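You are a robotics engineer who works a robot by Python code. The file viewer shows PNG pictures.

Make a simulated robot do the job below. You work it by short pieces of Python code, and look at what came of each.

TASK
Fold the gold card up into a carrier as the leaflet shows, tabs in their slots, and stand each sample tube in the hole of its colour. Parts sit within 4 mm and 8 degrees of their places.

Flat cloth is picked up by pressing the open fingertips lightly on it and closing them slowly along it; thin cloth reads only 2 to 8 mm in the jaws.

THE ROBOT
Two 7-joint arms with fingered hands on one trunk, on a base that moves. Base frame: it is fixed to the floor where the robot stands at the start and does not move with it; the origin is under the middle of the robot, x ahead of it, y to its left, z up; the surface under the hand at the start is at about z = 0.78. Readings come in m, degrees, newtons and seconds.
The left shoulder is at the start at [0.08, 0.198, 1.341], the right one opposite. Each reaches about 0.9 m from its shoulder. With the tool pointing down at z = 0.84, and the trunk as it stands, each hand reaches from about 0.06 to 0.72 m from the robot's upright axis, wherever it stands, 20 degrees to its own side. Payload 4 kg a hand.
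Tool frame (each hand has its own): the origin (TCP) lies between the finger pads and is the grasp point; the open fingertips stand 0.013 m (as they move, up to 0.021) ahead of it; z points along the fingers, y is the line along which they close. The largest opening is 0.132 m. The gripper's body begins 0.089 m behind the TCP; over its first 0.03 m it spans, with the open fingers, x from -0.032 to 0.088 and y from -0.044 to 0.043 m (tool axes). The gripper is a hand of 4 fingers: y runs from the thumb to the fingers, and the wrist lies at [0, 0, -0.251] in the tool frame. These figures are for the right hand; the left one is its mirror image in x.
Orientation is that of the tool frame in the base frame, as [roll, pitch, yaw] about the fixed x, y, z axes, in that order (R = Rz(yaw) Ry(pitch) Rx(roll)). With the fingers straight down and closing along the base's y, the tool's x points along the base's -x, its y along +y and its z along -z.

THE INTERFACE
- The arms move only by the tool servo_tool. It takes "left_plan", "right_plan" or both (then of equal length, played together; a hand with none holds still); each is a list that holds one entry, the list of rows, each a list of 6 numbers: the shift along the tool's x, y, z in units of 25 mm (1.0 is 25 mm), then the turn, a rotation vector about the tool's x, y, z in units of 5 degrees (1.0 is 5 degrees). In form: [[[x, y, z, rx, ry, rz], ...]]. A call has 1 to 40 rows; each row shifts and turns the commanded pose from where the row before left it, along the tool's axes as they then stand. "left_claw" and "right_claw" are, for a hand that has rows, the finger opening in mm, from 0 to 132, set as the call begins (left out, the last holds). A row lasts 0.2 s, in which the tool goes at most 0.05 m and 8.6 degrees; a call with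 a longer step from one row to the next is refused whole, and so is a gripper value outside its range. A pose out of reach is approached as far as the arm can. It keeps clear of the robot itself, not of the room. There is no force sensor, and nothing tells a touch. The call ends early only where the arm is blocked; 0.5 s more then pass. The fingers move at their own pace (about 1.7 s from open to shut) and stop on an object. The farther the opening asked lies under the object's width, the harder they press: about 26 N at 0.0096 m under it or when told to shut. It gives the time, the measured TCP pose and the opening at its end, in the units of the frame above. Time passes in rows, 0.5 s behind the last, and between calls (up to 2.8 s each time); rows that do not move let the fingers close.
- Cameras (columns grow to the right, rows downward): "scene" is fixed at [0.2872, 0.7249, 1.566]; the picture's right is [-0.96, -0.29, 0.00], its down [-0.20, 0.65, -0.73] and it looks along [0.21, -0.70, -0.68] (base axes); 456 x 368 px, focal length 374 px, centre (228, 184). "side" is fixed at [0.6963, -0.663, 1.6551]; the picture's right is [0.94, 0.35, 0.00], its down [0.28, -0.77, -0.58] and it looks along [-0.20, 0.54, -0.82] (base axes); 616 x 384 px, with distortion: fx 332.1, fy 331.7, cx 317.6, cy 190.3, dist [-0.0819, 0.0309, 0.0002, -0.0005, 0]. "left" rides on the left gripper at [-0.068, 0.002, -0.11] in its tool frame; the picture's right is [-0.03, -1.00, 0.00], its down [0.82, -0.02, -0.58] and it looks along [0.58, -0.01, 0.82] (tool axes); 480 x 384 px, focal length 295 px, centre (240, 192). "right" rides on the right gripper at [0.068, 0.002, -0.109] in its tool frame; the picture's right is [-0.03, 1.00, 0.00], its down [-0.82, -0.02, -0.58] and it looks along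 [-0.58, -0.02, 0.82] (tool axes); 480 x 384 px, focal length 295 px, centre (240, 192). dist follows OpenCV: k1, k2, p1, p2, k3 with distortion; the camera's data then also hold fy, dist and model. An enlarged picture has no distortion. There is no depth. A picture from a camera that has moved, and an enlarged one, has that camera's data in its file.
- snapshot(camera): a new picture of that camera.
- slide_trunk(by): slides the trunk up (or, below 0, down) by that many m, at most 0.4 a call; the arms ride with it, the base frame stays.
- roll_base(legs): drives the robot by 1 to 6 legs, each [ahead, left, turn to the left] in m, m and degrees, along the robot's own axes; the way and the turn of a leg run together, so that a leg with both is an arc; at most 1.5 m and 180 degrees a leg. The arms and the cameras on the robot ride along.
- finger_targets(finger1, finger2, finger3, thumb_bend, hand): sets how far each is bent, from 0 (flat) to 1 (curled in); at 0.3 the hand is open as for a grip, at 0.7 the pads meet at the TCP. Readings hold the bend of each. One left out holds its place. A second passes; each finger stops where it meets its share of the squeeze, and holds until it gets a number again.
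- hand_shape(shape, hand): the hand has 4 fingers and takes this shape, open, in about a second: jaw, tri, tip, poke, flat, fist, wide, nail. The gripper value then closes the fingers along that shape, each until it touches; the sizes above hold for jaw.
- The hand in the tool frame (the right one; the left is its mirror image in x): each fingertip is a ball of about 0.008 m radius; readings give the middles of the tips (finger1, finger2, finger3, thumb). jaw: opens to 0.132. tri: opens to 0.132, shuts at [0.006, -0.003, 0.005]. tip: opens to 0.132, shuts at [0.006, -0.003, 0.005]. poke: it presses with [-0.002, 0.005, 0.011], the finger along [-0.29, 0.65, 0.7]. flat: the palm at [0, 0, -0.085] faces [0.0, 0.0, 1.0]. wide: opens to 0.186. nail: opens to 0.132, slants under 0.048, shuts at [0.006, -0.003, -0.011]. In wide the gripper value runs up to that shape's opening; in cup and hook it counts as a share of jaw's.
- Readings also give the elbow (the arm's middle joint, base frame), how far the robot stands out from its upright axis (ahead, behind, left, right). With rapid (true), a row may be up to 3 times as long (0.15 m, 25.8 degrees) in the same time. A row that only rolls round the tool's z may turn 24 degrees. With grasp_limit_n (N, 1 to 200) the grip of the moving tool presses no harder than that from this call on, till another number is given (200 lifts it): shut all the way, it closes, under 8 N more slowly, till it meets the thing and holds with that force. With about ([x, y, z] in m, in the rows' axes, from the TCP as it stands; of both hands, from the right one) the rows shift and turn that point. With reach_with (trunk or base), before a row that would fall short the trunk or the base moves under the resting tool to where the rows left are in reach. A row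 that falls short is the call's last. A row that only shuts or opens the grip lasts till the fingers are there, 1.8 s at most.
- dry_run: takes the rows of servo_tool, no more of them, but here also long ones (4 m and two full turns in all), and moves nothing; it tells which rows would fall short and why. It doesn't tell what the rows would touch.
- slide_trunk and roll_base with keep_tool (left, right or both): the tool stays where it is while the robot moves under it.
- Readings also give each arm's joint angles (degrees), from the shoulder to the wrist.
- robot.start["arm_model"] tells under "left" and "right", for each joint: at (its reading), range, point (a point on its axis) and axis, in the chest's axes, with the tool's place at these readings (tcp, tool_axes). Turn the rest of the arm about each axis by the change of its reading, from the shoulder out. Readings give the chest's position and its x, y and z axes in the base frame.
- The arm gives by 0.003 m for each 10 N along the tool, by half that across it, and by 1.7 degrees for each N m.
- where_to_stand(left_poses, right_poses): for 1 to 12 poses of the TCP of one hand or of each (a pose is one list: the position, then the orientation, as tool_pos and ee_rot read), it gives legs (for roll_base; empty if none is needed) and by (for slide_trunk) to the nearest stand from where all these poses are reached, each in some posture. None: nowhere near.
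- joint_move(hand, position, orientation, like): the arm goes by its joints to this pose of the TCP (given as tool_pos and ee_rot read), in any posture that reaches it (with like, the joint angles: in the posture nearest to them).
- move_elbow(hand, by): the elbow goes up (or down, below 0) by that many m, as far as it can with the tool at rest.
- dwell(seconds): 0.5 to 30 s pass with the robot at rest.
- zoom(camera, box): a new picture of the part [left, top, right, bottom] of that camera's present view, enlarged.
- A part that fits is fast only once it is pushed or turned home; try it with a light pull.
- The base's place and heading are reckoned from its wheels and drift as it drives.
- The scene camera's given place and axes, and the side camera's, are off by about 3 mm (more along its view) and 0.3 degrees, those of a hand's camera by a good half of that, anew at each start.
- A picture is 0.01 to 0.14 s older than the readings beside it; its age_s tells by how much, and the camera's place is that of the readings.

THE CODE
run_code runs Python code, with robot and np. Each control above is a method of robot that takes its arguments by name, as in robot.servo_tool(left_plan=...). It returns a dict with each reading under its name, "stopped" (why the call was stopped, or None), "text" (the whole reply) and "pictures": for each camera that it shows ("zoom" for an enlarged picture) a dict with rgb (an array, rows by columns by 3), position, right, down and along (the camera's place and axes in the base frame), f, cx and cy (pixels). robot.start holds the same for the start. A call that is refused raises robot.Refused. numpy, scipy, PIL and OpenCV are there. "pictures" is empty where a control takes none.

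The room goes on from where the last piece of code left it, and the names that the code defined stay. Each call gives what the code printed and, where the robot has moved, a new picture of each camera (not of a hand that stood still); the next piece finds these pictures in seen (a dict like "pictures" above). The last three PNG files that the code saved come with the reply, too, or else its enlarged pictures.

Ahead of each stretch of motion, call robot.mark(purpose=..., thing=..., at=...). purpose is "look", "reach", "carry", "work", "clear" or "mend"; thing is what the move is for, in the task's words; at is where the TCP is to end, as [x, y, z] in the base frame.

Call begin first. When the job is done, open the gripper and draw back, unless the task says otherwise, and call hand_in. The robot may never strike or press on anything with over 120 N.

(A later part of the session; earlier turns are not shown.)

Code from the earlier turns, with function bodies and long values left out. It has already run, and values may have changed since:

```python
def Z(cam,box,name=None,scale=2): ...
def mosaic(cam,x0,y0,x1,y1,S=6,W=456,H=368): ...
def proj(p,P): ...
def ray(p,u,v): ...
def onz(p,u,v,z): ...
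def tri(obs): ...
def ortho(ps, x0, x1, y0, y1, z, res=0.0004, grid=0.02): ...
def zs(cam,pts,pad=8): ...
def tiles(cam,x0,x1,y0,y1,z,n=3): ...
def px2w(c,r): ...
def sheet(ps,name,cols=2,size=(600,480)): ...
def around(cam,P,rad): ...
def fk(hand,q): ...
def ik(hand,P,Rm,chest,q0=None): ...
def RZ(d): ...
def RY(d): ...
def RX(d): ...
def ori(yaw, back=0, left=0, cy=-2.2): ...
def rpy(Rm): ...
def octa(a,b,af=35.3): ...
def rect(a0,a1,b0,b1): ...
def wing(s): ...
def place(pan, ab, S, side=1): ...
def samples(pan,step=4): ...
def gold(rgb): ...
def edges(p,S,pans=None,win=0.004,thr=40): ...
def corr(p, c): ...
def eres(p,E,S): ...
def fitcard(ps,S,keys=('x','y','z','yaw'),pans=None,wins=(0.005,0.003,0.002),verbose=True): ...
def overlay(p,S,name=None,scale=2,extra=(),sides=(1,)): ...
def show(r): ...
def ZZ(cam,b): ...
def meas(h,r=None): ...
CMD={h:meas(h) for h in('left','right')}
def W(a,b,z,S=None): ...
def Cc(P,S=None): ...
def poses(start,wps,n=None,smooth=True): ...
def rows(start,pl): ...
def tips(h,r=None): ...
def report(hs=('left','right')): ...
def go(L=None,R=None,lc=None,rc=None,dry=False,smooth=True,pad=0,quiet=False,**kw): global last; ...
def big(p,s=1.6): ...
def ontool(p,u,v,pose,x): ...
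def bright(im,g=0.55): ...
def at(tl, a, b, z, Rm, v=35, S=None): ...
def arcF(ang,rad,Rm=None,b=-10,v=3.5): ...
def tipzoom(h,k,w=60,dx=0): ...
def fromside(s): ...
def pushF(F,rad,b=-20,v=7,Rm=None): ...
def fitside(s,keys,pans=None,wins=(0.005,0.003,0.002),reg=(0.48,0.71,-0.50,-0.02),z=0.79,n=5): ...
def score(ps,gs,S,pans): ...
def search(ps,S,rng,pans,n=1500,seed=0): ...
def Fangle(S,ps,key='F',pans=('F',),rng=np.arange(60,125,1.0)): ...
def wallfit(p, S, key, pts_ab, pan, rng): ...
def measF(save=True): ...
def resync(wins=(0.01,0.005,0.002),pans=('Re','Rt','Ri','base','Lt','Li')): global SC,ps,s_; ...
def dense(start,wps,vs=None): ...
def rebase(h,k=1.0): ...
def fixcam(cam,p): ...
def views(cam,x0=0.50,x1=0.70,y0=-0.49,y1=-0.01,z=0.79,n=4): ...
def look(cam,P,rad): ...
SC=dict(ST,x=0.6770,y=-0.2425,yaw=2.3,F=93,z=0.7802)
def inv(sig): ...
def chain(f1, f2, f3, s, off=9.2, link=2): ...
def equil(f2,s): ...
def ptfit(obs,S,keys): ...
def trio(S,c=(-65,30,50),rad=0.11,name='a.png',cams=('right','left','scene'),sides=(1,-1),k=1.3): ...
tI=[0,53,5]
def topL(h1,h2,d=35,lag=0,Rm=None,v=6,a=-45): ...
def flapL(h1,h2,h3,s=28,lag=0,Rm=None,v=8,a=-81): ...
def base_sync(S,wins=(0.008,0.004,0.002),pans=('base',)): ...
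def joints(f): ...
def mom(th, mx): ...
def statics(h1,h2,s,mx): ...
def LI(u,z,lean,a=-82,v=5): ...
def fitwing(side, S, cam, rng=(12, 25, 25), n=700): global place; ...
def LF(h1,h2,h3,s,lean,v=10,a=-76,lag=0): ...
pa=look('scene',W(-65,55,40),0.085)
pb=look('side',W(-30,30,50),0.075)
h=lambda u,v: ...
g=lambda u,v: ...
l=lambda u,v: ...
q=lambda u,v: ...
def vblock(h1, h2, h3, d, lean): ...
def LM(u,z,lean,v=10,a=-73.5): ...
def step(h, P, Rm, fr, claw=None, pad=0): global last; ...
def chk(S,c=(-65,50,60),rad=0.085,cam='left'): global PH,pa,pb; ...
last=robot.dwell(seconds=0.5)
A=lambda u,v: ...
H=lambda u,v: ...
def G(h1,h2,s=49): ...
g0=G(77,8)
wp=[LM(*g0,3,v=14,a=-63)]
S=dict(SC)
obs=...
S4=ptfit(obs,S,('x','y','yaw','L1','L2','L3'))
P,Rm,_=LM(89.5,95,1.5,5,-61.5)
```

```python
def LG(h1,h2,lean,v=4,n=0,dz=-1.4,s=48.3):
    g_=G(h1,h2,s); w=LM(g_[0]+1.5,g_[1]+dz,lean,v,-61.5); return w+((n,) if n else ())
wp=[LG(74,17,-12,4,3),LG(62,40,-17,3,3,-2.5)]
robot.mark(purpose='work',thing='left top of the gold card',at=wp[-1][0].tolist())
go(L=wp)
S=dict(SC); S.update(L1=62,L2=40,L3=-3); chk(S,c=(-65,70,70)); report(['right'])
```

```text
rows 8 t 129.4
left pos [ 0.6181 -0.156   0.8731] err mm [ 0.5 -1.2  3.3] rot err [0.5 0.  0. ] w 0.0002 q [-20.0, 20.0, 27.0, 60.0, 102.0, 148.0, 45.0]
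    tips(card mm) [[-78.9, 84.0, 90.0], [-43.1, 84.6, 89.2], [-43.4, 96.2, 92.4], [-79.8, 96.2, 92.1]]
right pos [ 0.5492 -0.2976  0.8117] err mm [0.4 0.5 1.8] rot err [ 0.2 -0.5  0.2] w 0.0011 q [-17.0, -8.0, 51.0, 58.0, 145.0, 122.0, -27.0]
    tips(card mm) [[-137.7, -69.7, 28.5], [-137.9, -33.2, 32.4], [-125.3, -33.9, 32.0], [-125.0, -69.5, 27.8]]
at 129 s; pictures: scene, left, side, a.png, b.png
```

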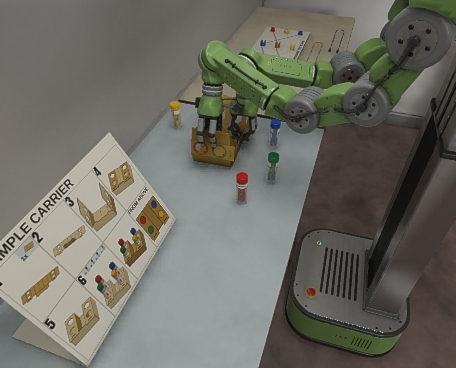

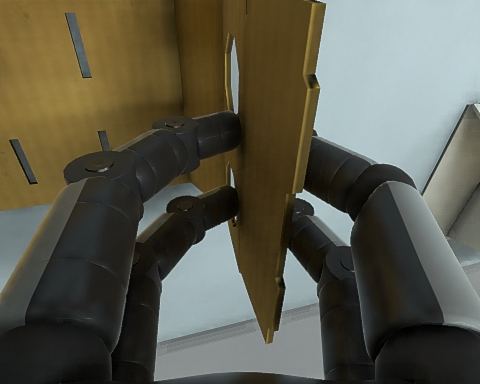

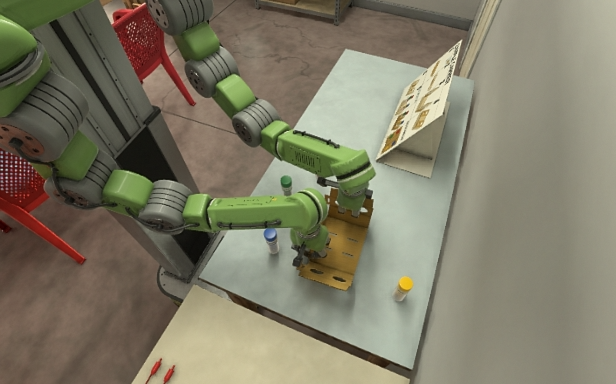

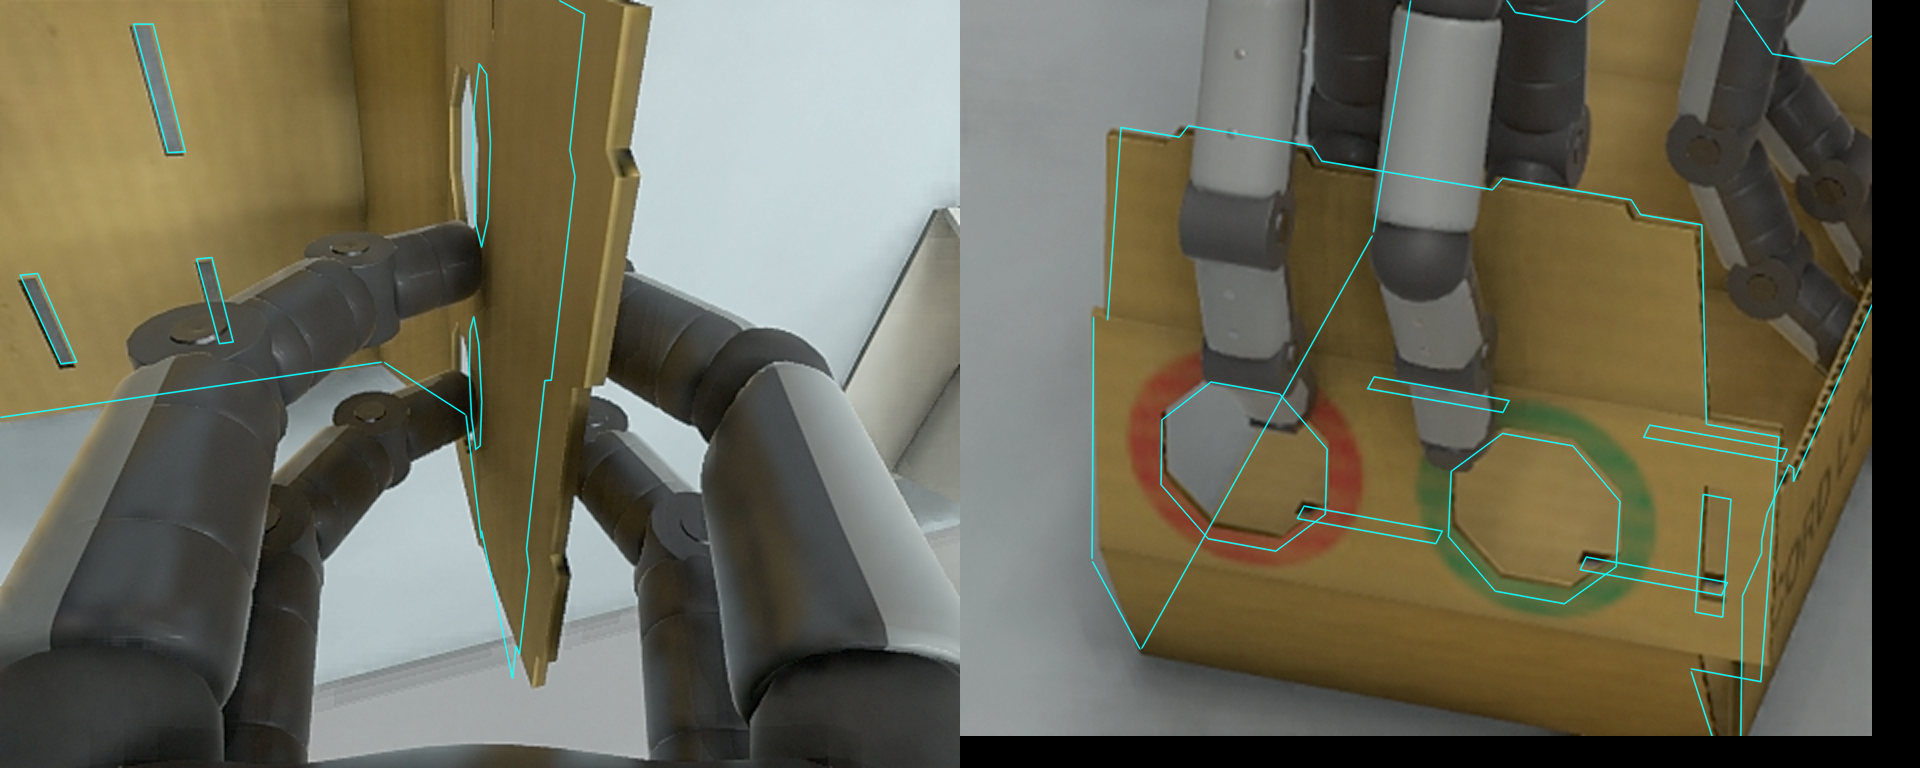

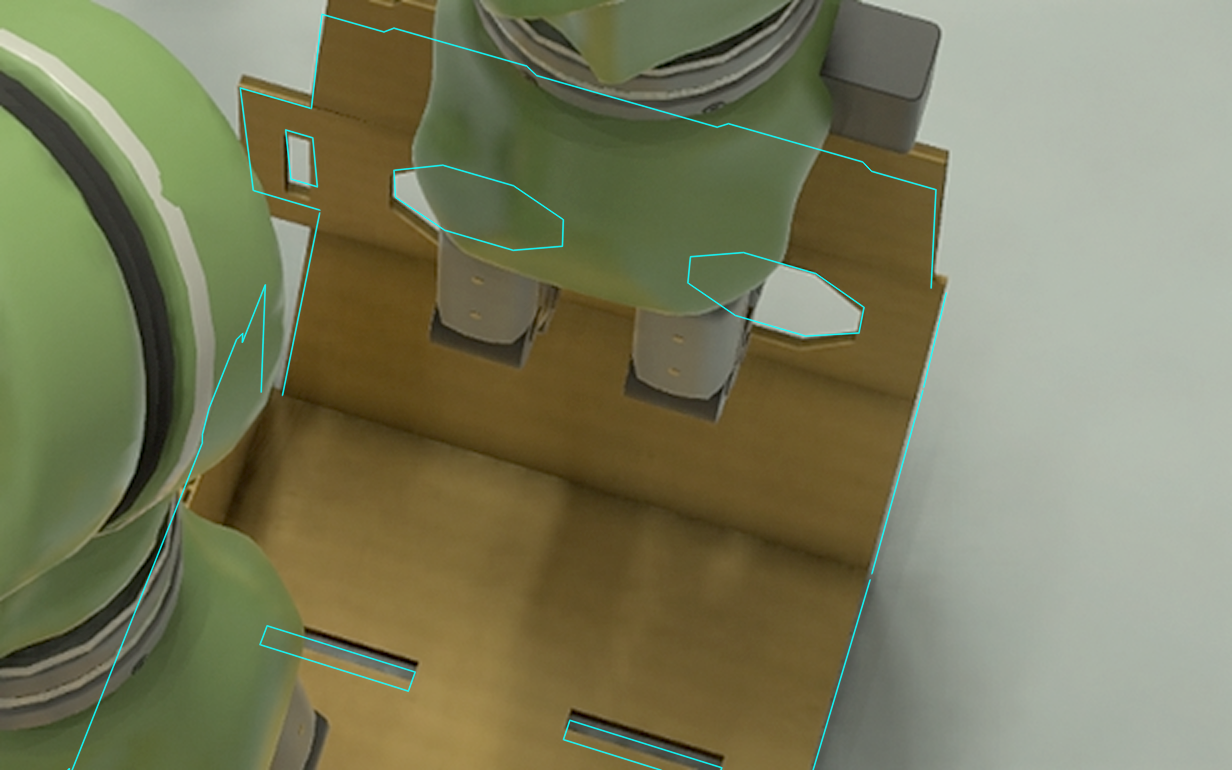

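```python
wp=[LG(52,58,-20,4,2,-3),LG(43,72,-21,4,2,-3),LG(33,87,-22,4,2,-3)]
go(L=wp)
S=dict(SC); S.update(L1=35,L2=83,L3=-3); chk(S,c=(-65,80,55)); report(['right'])
```

```text
rows 9 t 131.5
left pos [ 0.6194 -0.1526  0.8499] err mm [ 1.8 -0.1  1.6] rot err [1.  0.2 0. ] w 0.0002 q [-22.0, 23.0, 22.0, 58.0, 102.0, 142.0, 51.0]
    tips(card mm) [[-77.8, 88.4, 65.1], [-41.5, 87.6, 64.9], [-42.5, 99.1, 70.2], [-78.4, 99.9, 69.7]]
right pos [ 0.5493 -0.298   0.8117] err mm [0.5 0.1 1.8] rot err [ 0.2 -0.4  0.1] w 0.0011 q [-17.0, -8.0, 51.0, 58.0, 145.0, 122.0, -27.0]
    tips(card mm) [[-137.6, -70.1, 28.5], [-137.8, -33.6, 32.4], [-125.2, -34.3, 31.9], [-125.9, -69.9, 28.5]]
at 132 s; pictures: scene, left, side, a.png, b.png
```

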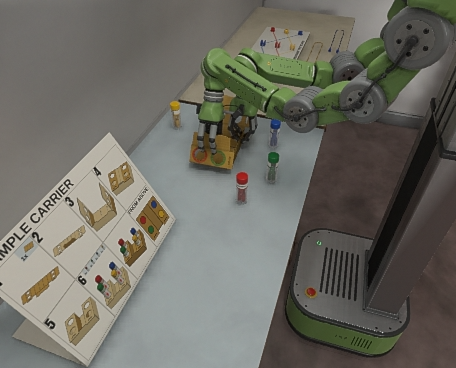

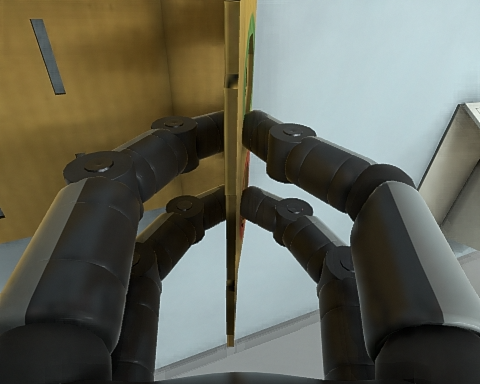

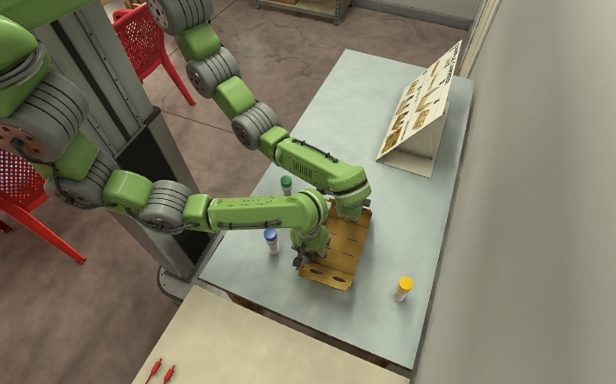

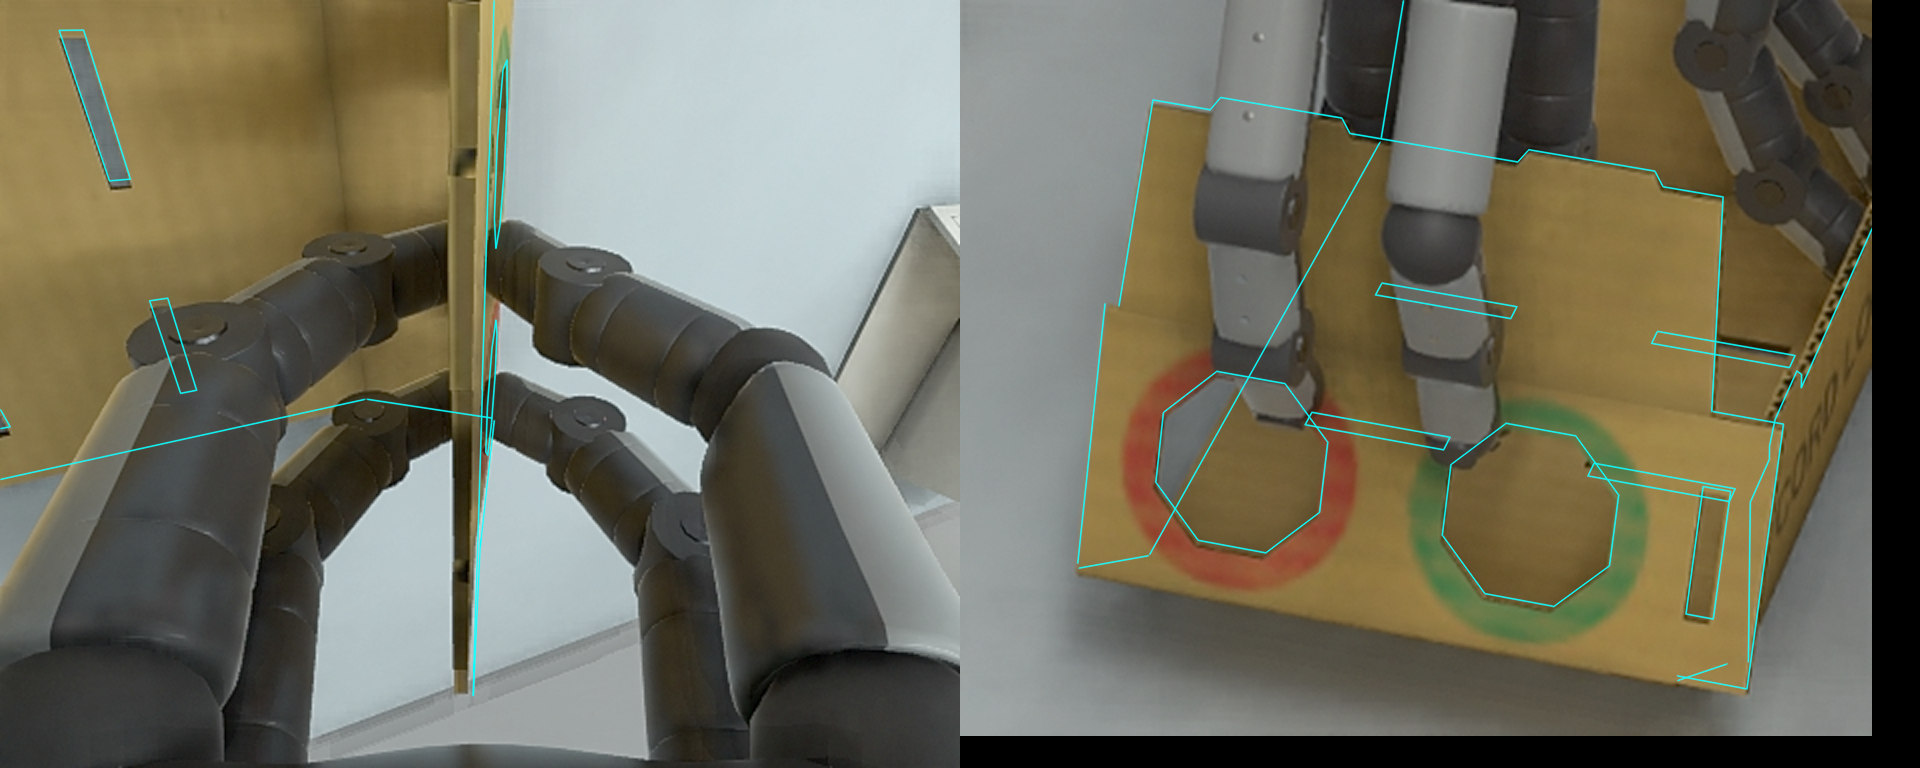

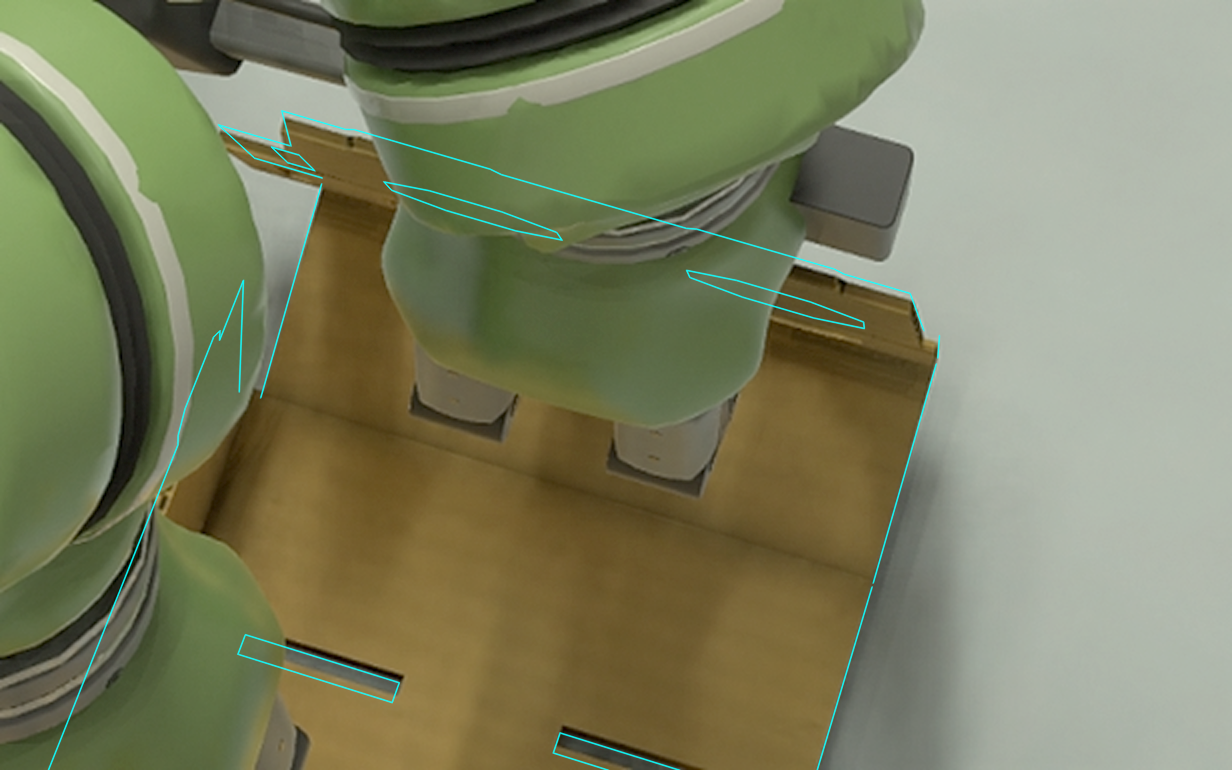

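```python
def LI(u,z,lean,a=-61.5,v=5): return at(tI,a,u,z,ori(180,0,lean,cy=SC['yaw']),v)
P0,R0_=CMD['left']
wp=[(P0+[0,-0.003,0.005],R0_,5,2),LI(24,92,-8,v=18),LI(20,138,8,v=22),LI(48,150,15,v=20)]
robot.mark(purpose='reach',thing='left top and inner flap of the gold card',at=wp[-1][0].tolist())
go(L=wp,lc=90)
S=dict(SC); S.update(L1=58,L2=60,L3=-3); chk(S,c=(-65,65,70)); report(['right'])
```

```text
rows 11 t 135.9
left pos [ 0.6175 -0.1452  0.9191] err mm [ 0.  -1.   0.5] rot err [0.7 0.2 0.1] w 0.0871 q [-3.0, 14.0, 32.0, 72.0, 128.0, 158.0, 33.0]
    tips(card mm) [[-79.3, 47.4, 149.9], [-44.2, 47.8, 149.9], [-44.4, 148.3, 122.4], [-81.3, 148.0, 123.9]]
right pos [ 0.5492 -0.2984  0.8116] err mm [ 0.4 -0.3  1.7] rot err [ 0.2 -0.3  0.2] w 0.0012 q [-17.0, -8.0, 51.0, 58.0, 144.0, 123.0, -27.0]
    tips(card mm) [[-137.7, -70.5, 28.4], [-138.0, -34.0, 32.3], [-125.3, -34.7, 31.8], [-125.7, -70.4, 27.4]]
at 136 s; pictures: scene, left, side, a.png, b.png
```

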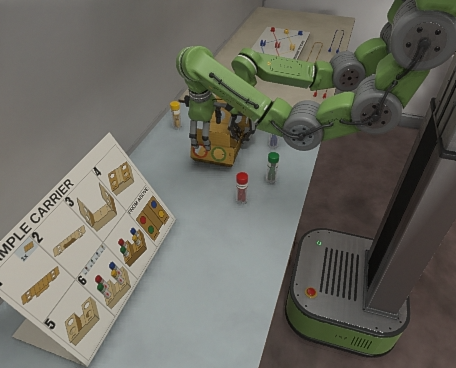

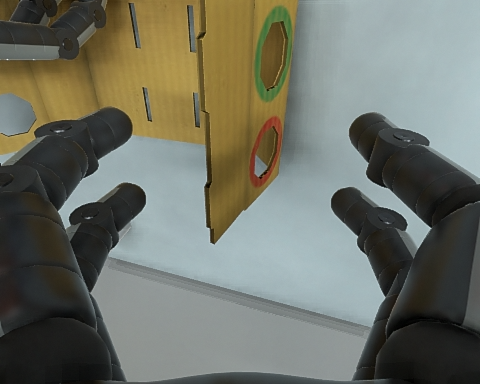

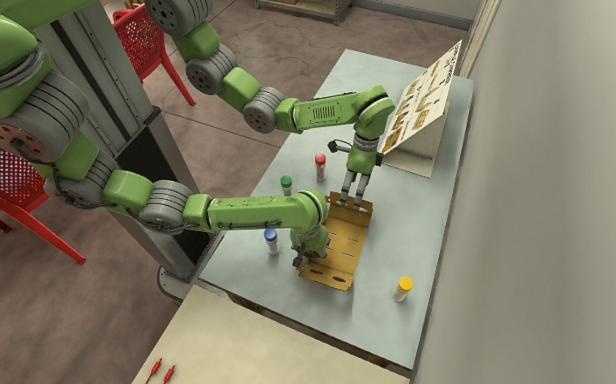

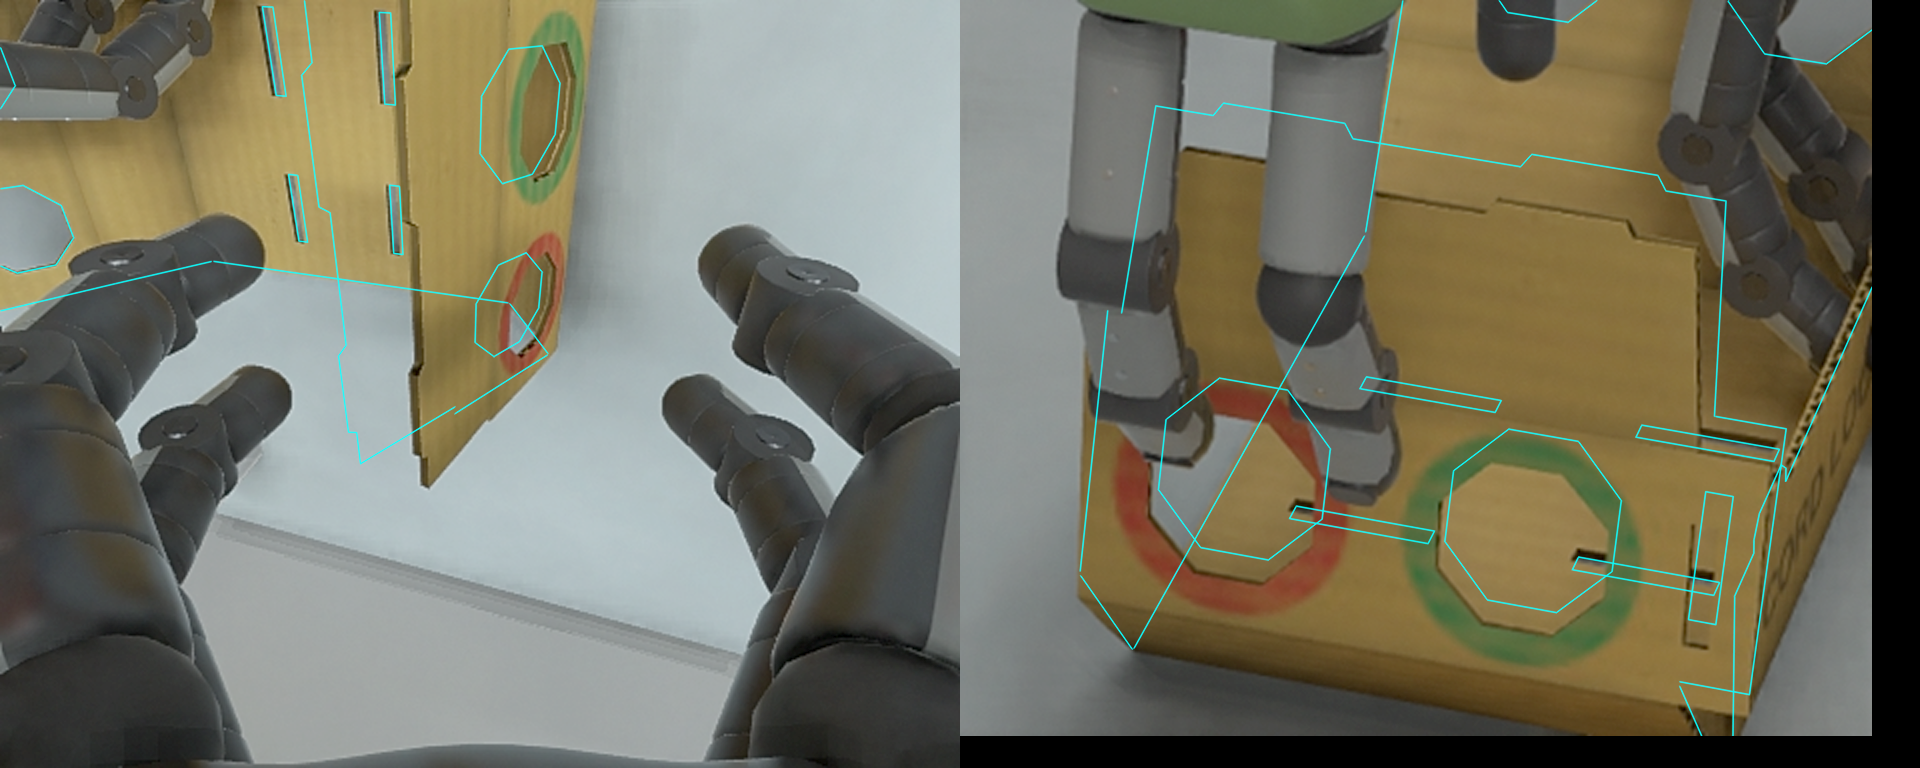

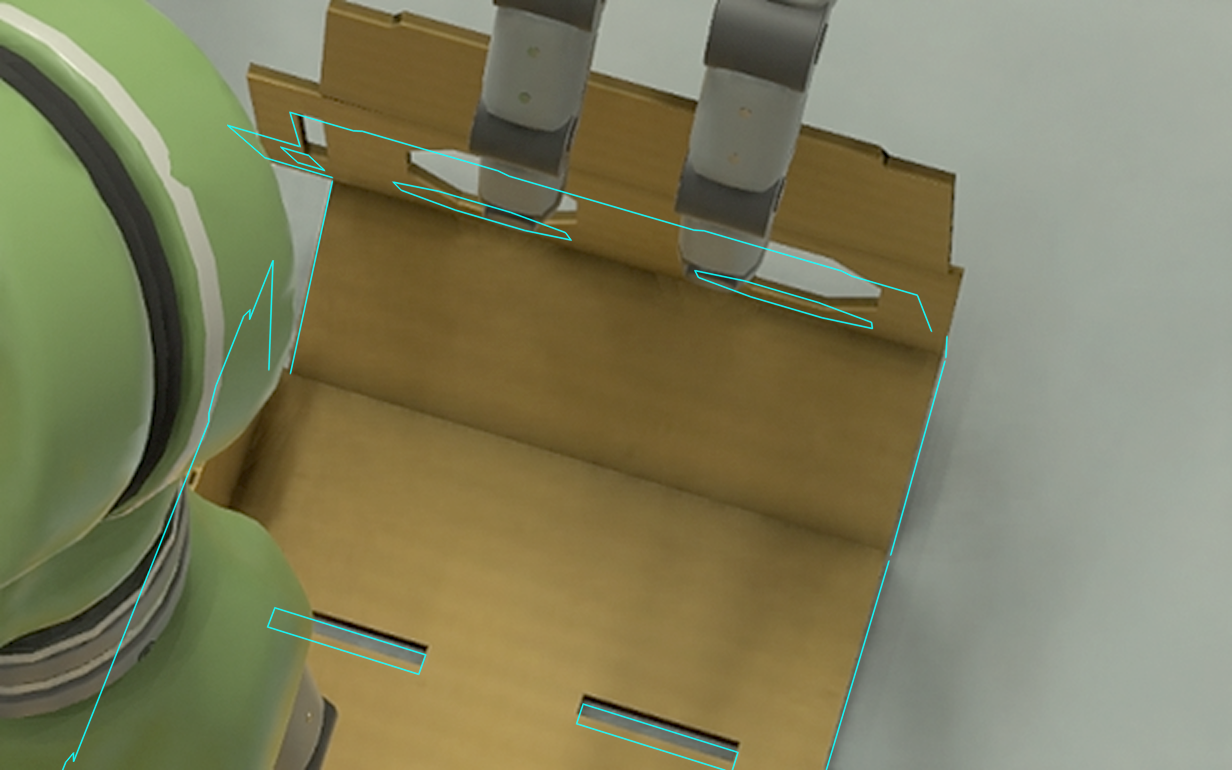

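```python
obs=[(pa,'Le',(0,78.6),-1,*A(1135,650)),(pa,'Lt',(0,124.1),-1,*A(1079,595)),
(pa,'Lt',(-143.1,178.6),-1,*A(1769,465)),(pa,'Lt',(-143.1,124.1),-1,*A(1748,717)),(pa,'Li',(-125.3,221.7),-1,*A(1697,249)),
(PH,'Li',(-6.3,221.7),-1,*H(430,487)),(PH,'Lt',(0,178.6),-1,*H(490,421)),(PH,'Lt',(0,124.1),-1,*H(558,350)),(PH,'base',(-82.3,-22.3),1,*H(282,95)),(PH,'base',(-17.5,-22.3),1,*H(303,241)),
(pb,'Li',(-6.3,221.7),1,*H(954,178)),(pb,'Lt',(0,178.6),1,*H(962,272)),(pb,'base',(-17.5,26.9),1,*H(739,743)),(pb,'base',(-49.4,26.9),1,*H(583,695)),(pb,'base',(-82.3,26.9),1,*H(428,646)),(pb,'Lt',(-143.1,178.6),1,*H(248,70)),(pb,'base',(0,78.6),1,*H(888,550)),(pb,'base',(-128.5,78.6),1,*H(287,373))]
S.update(L1=52,L2=54,L3=-3)
S4=ptfit(obs,S,('x','y','yaw','L1','L2','L3'))
SC.update(x=S4['x'],y=S4['y'],yaw=S4['yaw']); report()
p1=look('scene',W(-131,55,30),0.05); p2=ZZ('right',[200,230,360,358]); p3=look('side',W(-131,55,30),0.05)
S4['F']=90
sheet([bright(overlay(p,S4,None,2,sides=(1,-1)),0.6) for p in (p1,p2)],'a.png',2)
```

```text
{'x': 0.6799, 'y': -0.2435, 'yaw': 0.9433, 'L1': 52.9855, 'L2': 52.3669, 'L3': -3.9484} res [ 0.   0.1 -0.2 -0.6  0.2  0.1 -0.  -0.2 -0.3  0.3  0.8  0.8  1.5  0.7
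 -0.3  0.7  0.6  0.1  1.2  0.8 -1.3  0.9 -0.3  1.2 -0.6  0.4 -0.4  0.3
 -1.   0.2 -0.6  0.1 -0.1  0.6 -0.1 -0.4]
left pos [ 0.6175 -0.1452  0.9191] err mm [ 0.  -1.   0.5] rot err [0.7 0.2 0.1] w 0.0871 q [-3.0, 14.0, 32.0, 72.0, 128.0, 158.0, 33.0]
    tips(card mm) [[-78.6, 47.2, 149.9], [-43.5, 47.6, 149.9], [-43.7, 148.0, 122.4], [-80.6, 147.8, 123.9]]
right pos [ 0.5492 -0.2984  0.8116] err mm [ 0.4 -0.3  1.7] rot err [ 0.2 -0.3  0.2] w 0.0012 q [-17.0, -8.0, 51.0, 58.0, 144.0, 123.0, -27.0]
    tips(card mm) [[-137.0, -70.7, 28.4], [-137.2, -34.2, 32.3], [-124.6, -34.9, 31.8], [-125.0, -70.7, 27.4]]
at 136 s; pictures: a.png
```

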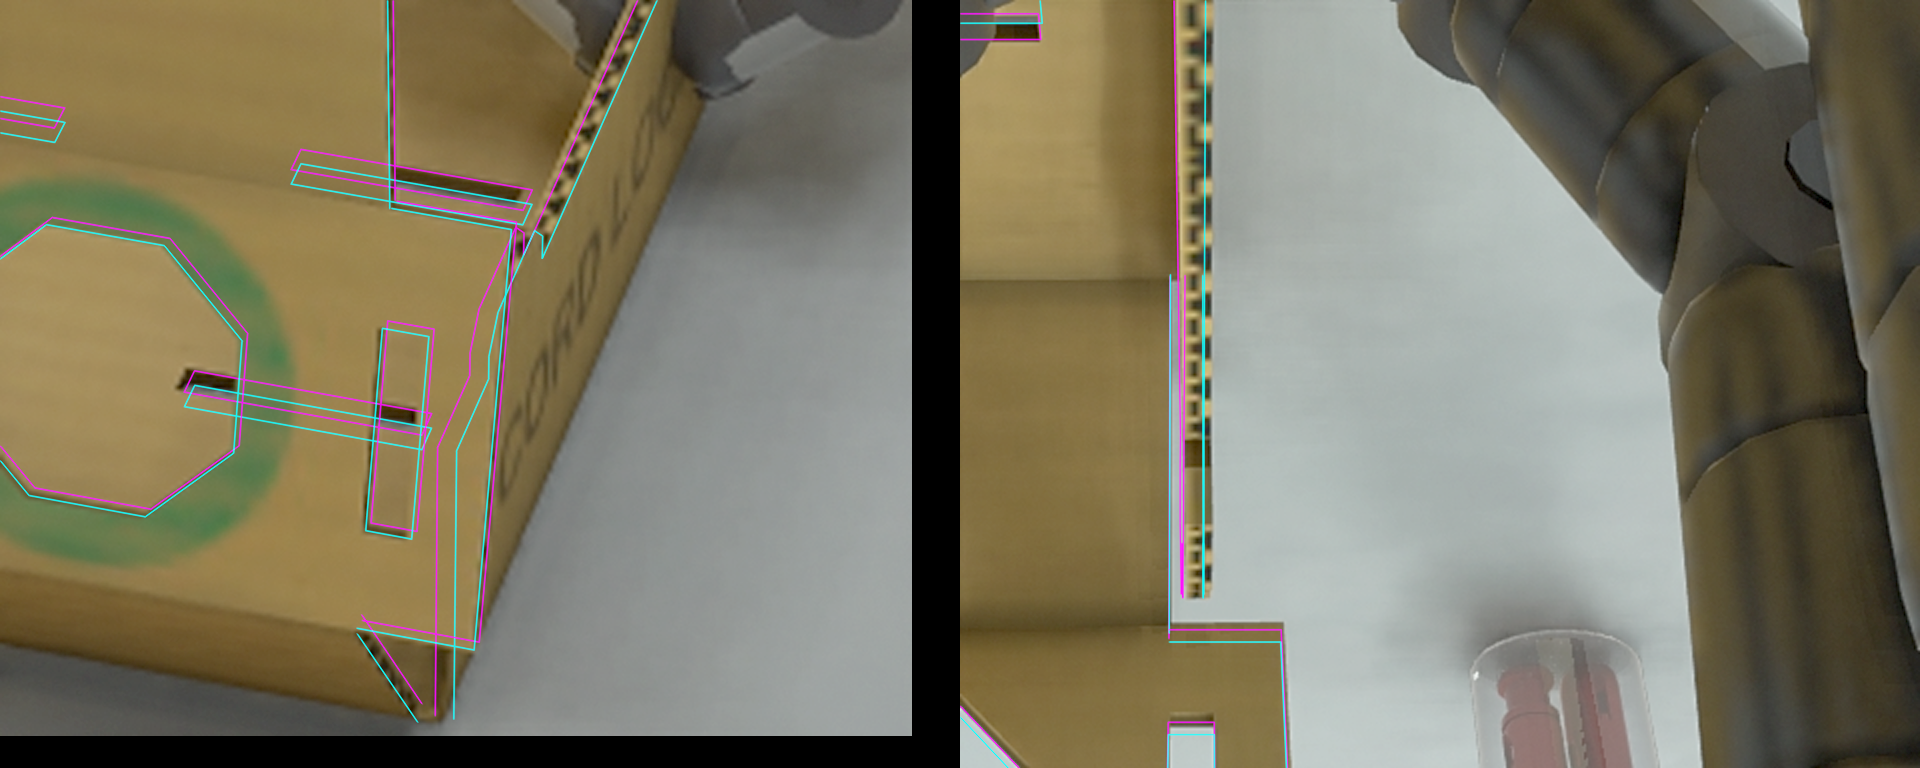

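```python
def LF(h1,h2,h3,s,lean,v=10,a=-61.5,lag=0):
    u,z=chain(h1,h2,h3,s,off=9.3-lag); return LI(u+1,z-1,lean,a,v)
wp=[LI(80,151,20,v=20),LI(97,143,22,v=14),LF(56,54,-3,38,22,12),LF(65,58,0,36,20,16),LF(76,64,3,34,18,16),LF(85,70,5,32,16,12),LF(88,73,5,31,15,8)]
for w in wp: print(Cc(w[0]+w[1]@np.array(tI)/1000))
go(L=wp,dry=True)
robot.mark(purpose='work',thing='left top of the gold card',at=wp[-1][0].tolist())
go(L=wp)
S=dict(SC); S.update(L1=88,L2=73,L3=5,F=90); chk(S,c=(-75,40,50)); report(['right'])
```

```text
[-61.5  80.  151. ]
[-61.5  97.  143. ]
[-61.5  84.2 129.6]
[-61.5  57.3 123.8]
[-61.5  27.3 108.7]
[-61.5   7.3  89.6]
[-61.5   1.8  81.3]
14 every row is in reach
left fingertips at the last pose, as now bent (base frame): [[0.601, -0.244, 0.859], [0.637, -0.243, 0.859], [0.635, -0.142, 0.832], [0.598, -0.142, 0.832]]
rows 14 t 139.2
left pos [ 0.6172 -0.1908  0.8514] err mm [-0.3 -0.6  1.4] rot err [0.5 0.4 0.2] w 0.0872 q [-8.0, 18.0, 19.0, 73.0, 145.0, 135.0, 54.0]
    tips(card mm) [[-79.6, 1.6, 82.4], [-44.5, 2.0, 82.3], [-44.8, 102.4, 54.5], [-81.7, 102.1, 56.1]]
right pos [ 0.5492 -0.2982  0.8116] err mm [ 0.4 -0.1  1.7] rot err [ 0.2 -0.3  0.2] w 0.0016 q [-17.0, -7.0, 49.0, 60.0, 144.0, 123.0, -27.0]
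    tips(card mm) [[-137.0, -70.5, 28.4], [-137.2, -34.0, 32.3], [-124.6, -34.7, 31.8], [-125.0, -70.5, 27.4]]
at 139 s; pictures: scene, left, side, a.png, b.png
```

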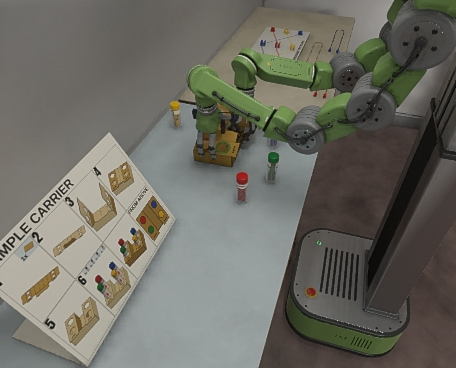

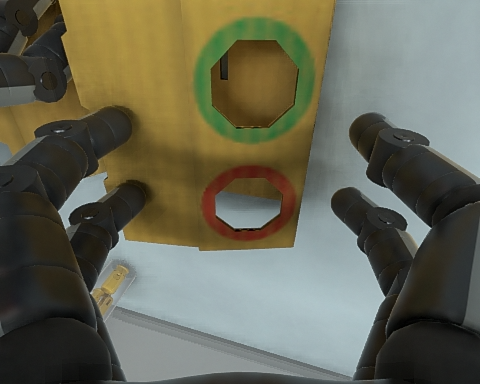

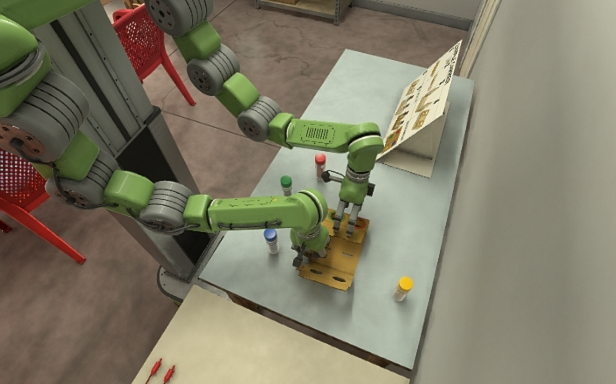

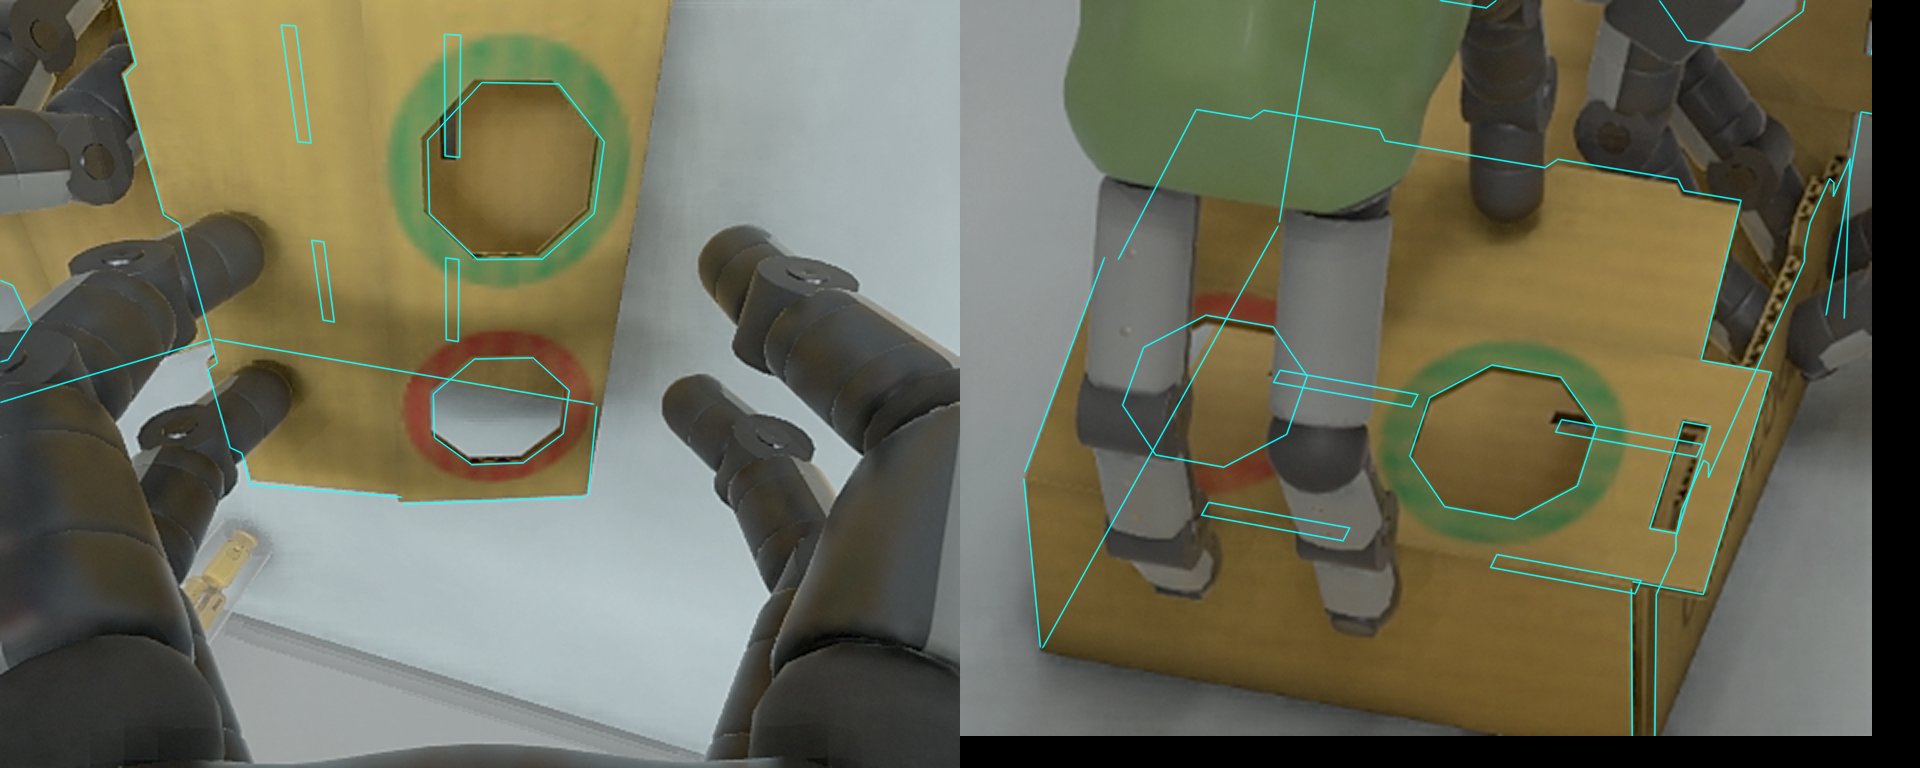

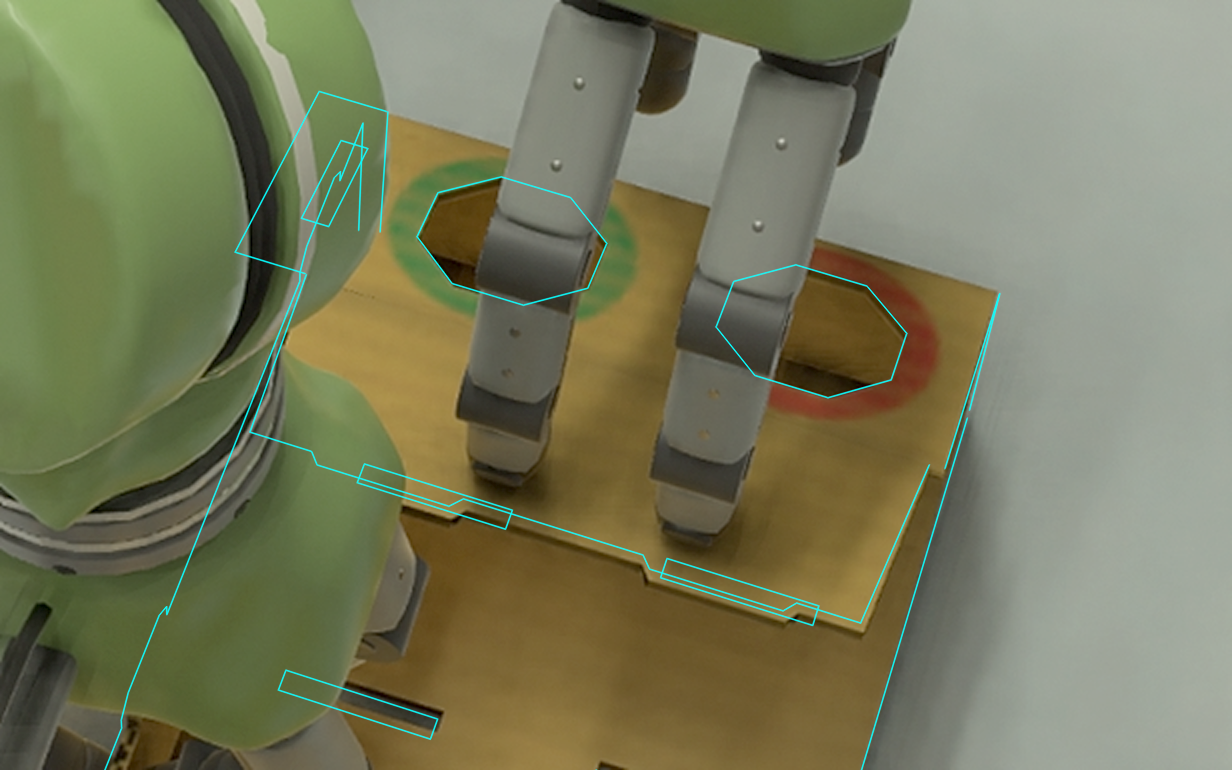

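```python
wp=[LF(90,80,8,30,14,8),LF(90.5,89.5,14,29,13,7)]
go(L=wp)
S=dict(SC); S.update(L1=90.5,L2=89.5,L3=14,F=90); chk(S,c=(-95,45,45),rad=0.065); report(['right'])
```

```text
rows 7 t 140.9
left pos [ 0.6179 -0.1984  0.8203] err mm [ 0.2 -1.   0.7] rot err [0.5 0.4 0.1] w 0.0901 q [-10.0, 19.0, 15.0, 71.0, 147.0, 128.0, 59.0]
    tips(card mm) [[-79.2, -6.2, 49.5], [-44.1, -5.9, 49.4], [-44.1, 95.4, 25.1], [-81.0, 95.1, 26.7]]
right pos [ 0.5493 -0.2982  0.8116] err mm [ 0.5 -0.1  1.7] rot err [ 0.1 -0.3  0.1] w 0.0016 q [-17.0, -7.0, 49.0, 60.0, 144.0, 123.0, -27.0]
    tips(card mm) [[-136.9, -70.5, 28.4], [-137.1, -34.0, 32.3], [-124.5, -34.7, 31.8], [-124.9, -70.5, 27.4]]
at 141 s; pictures: scene, left, side, a.png, b.png
```

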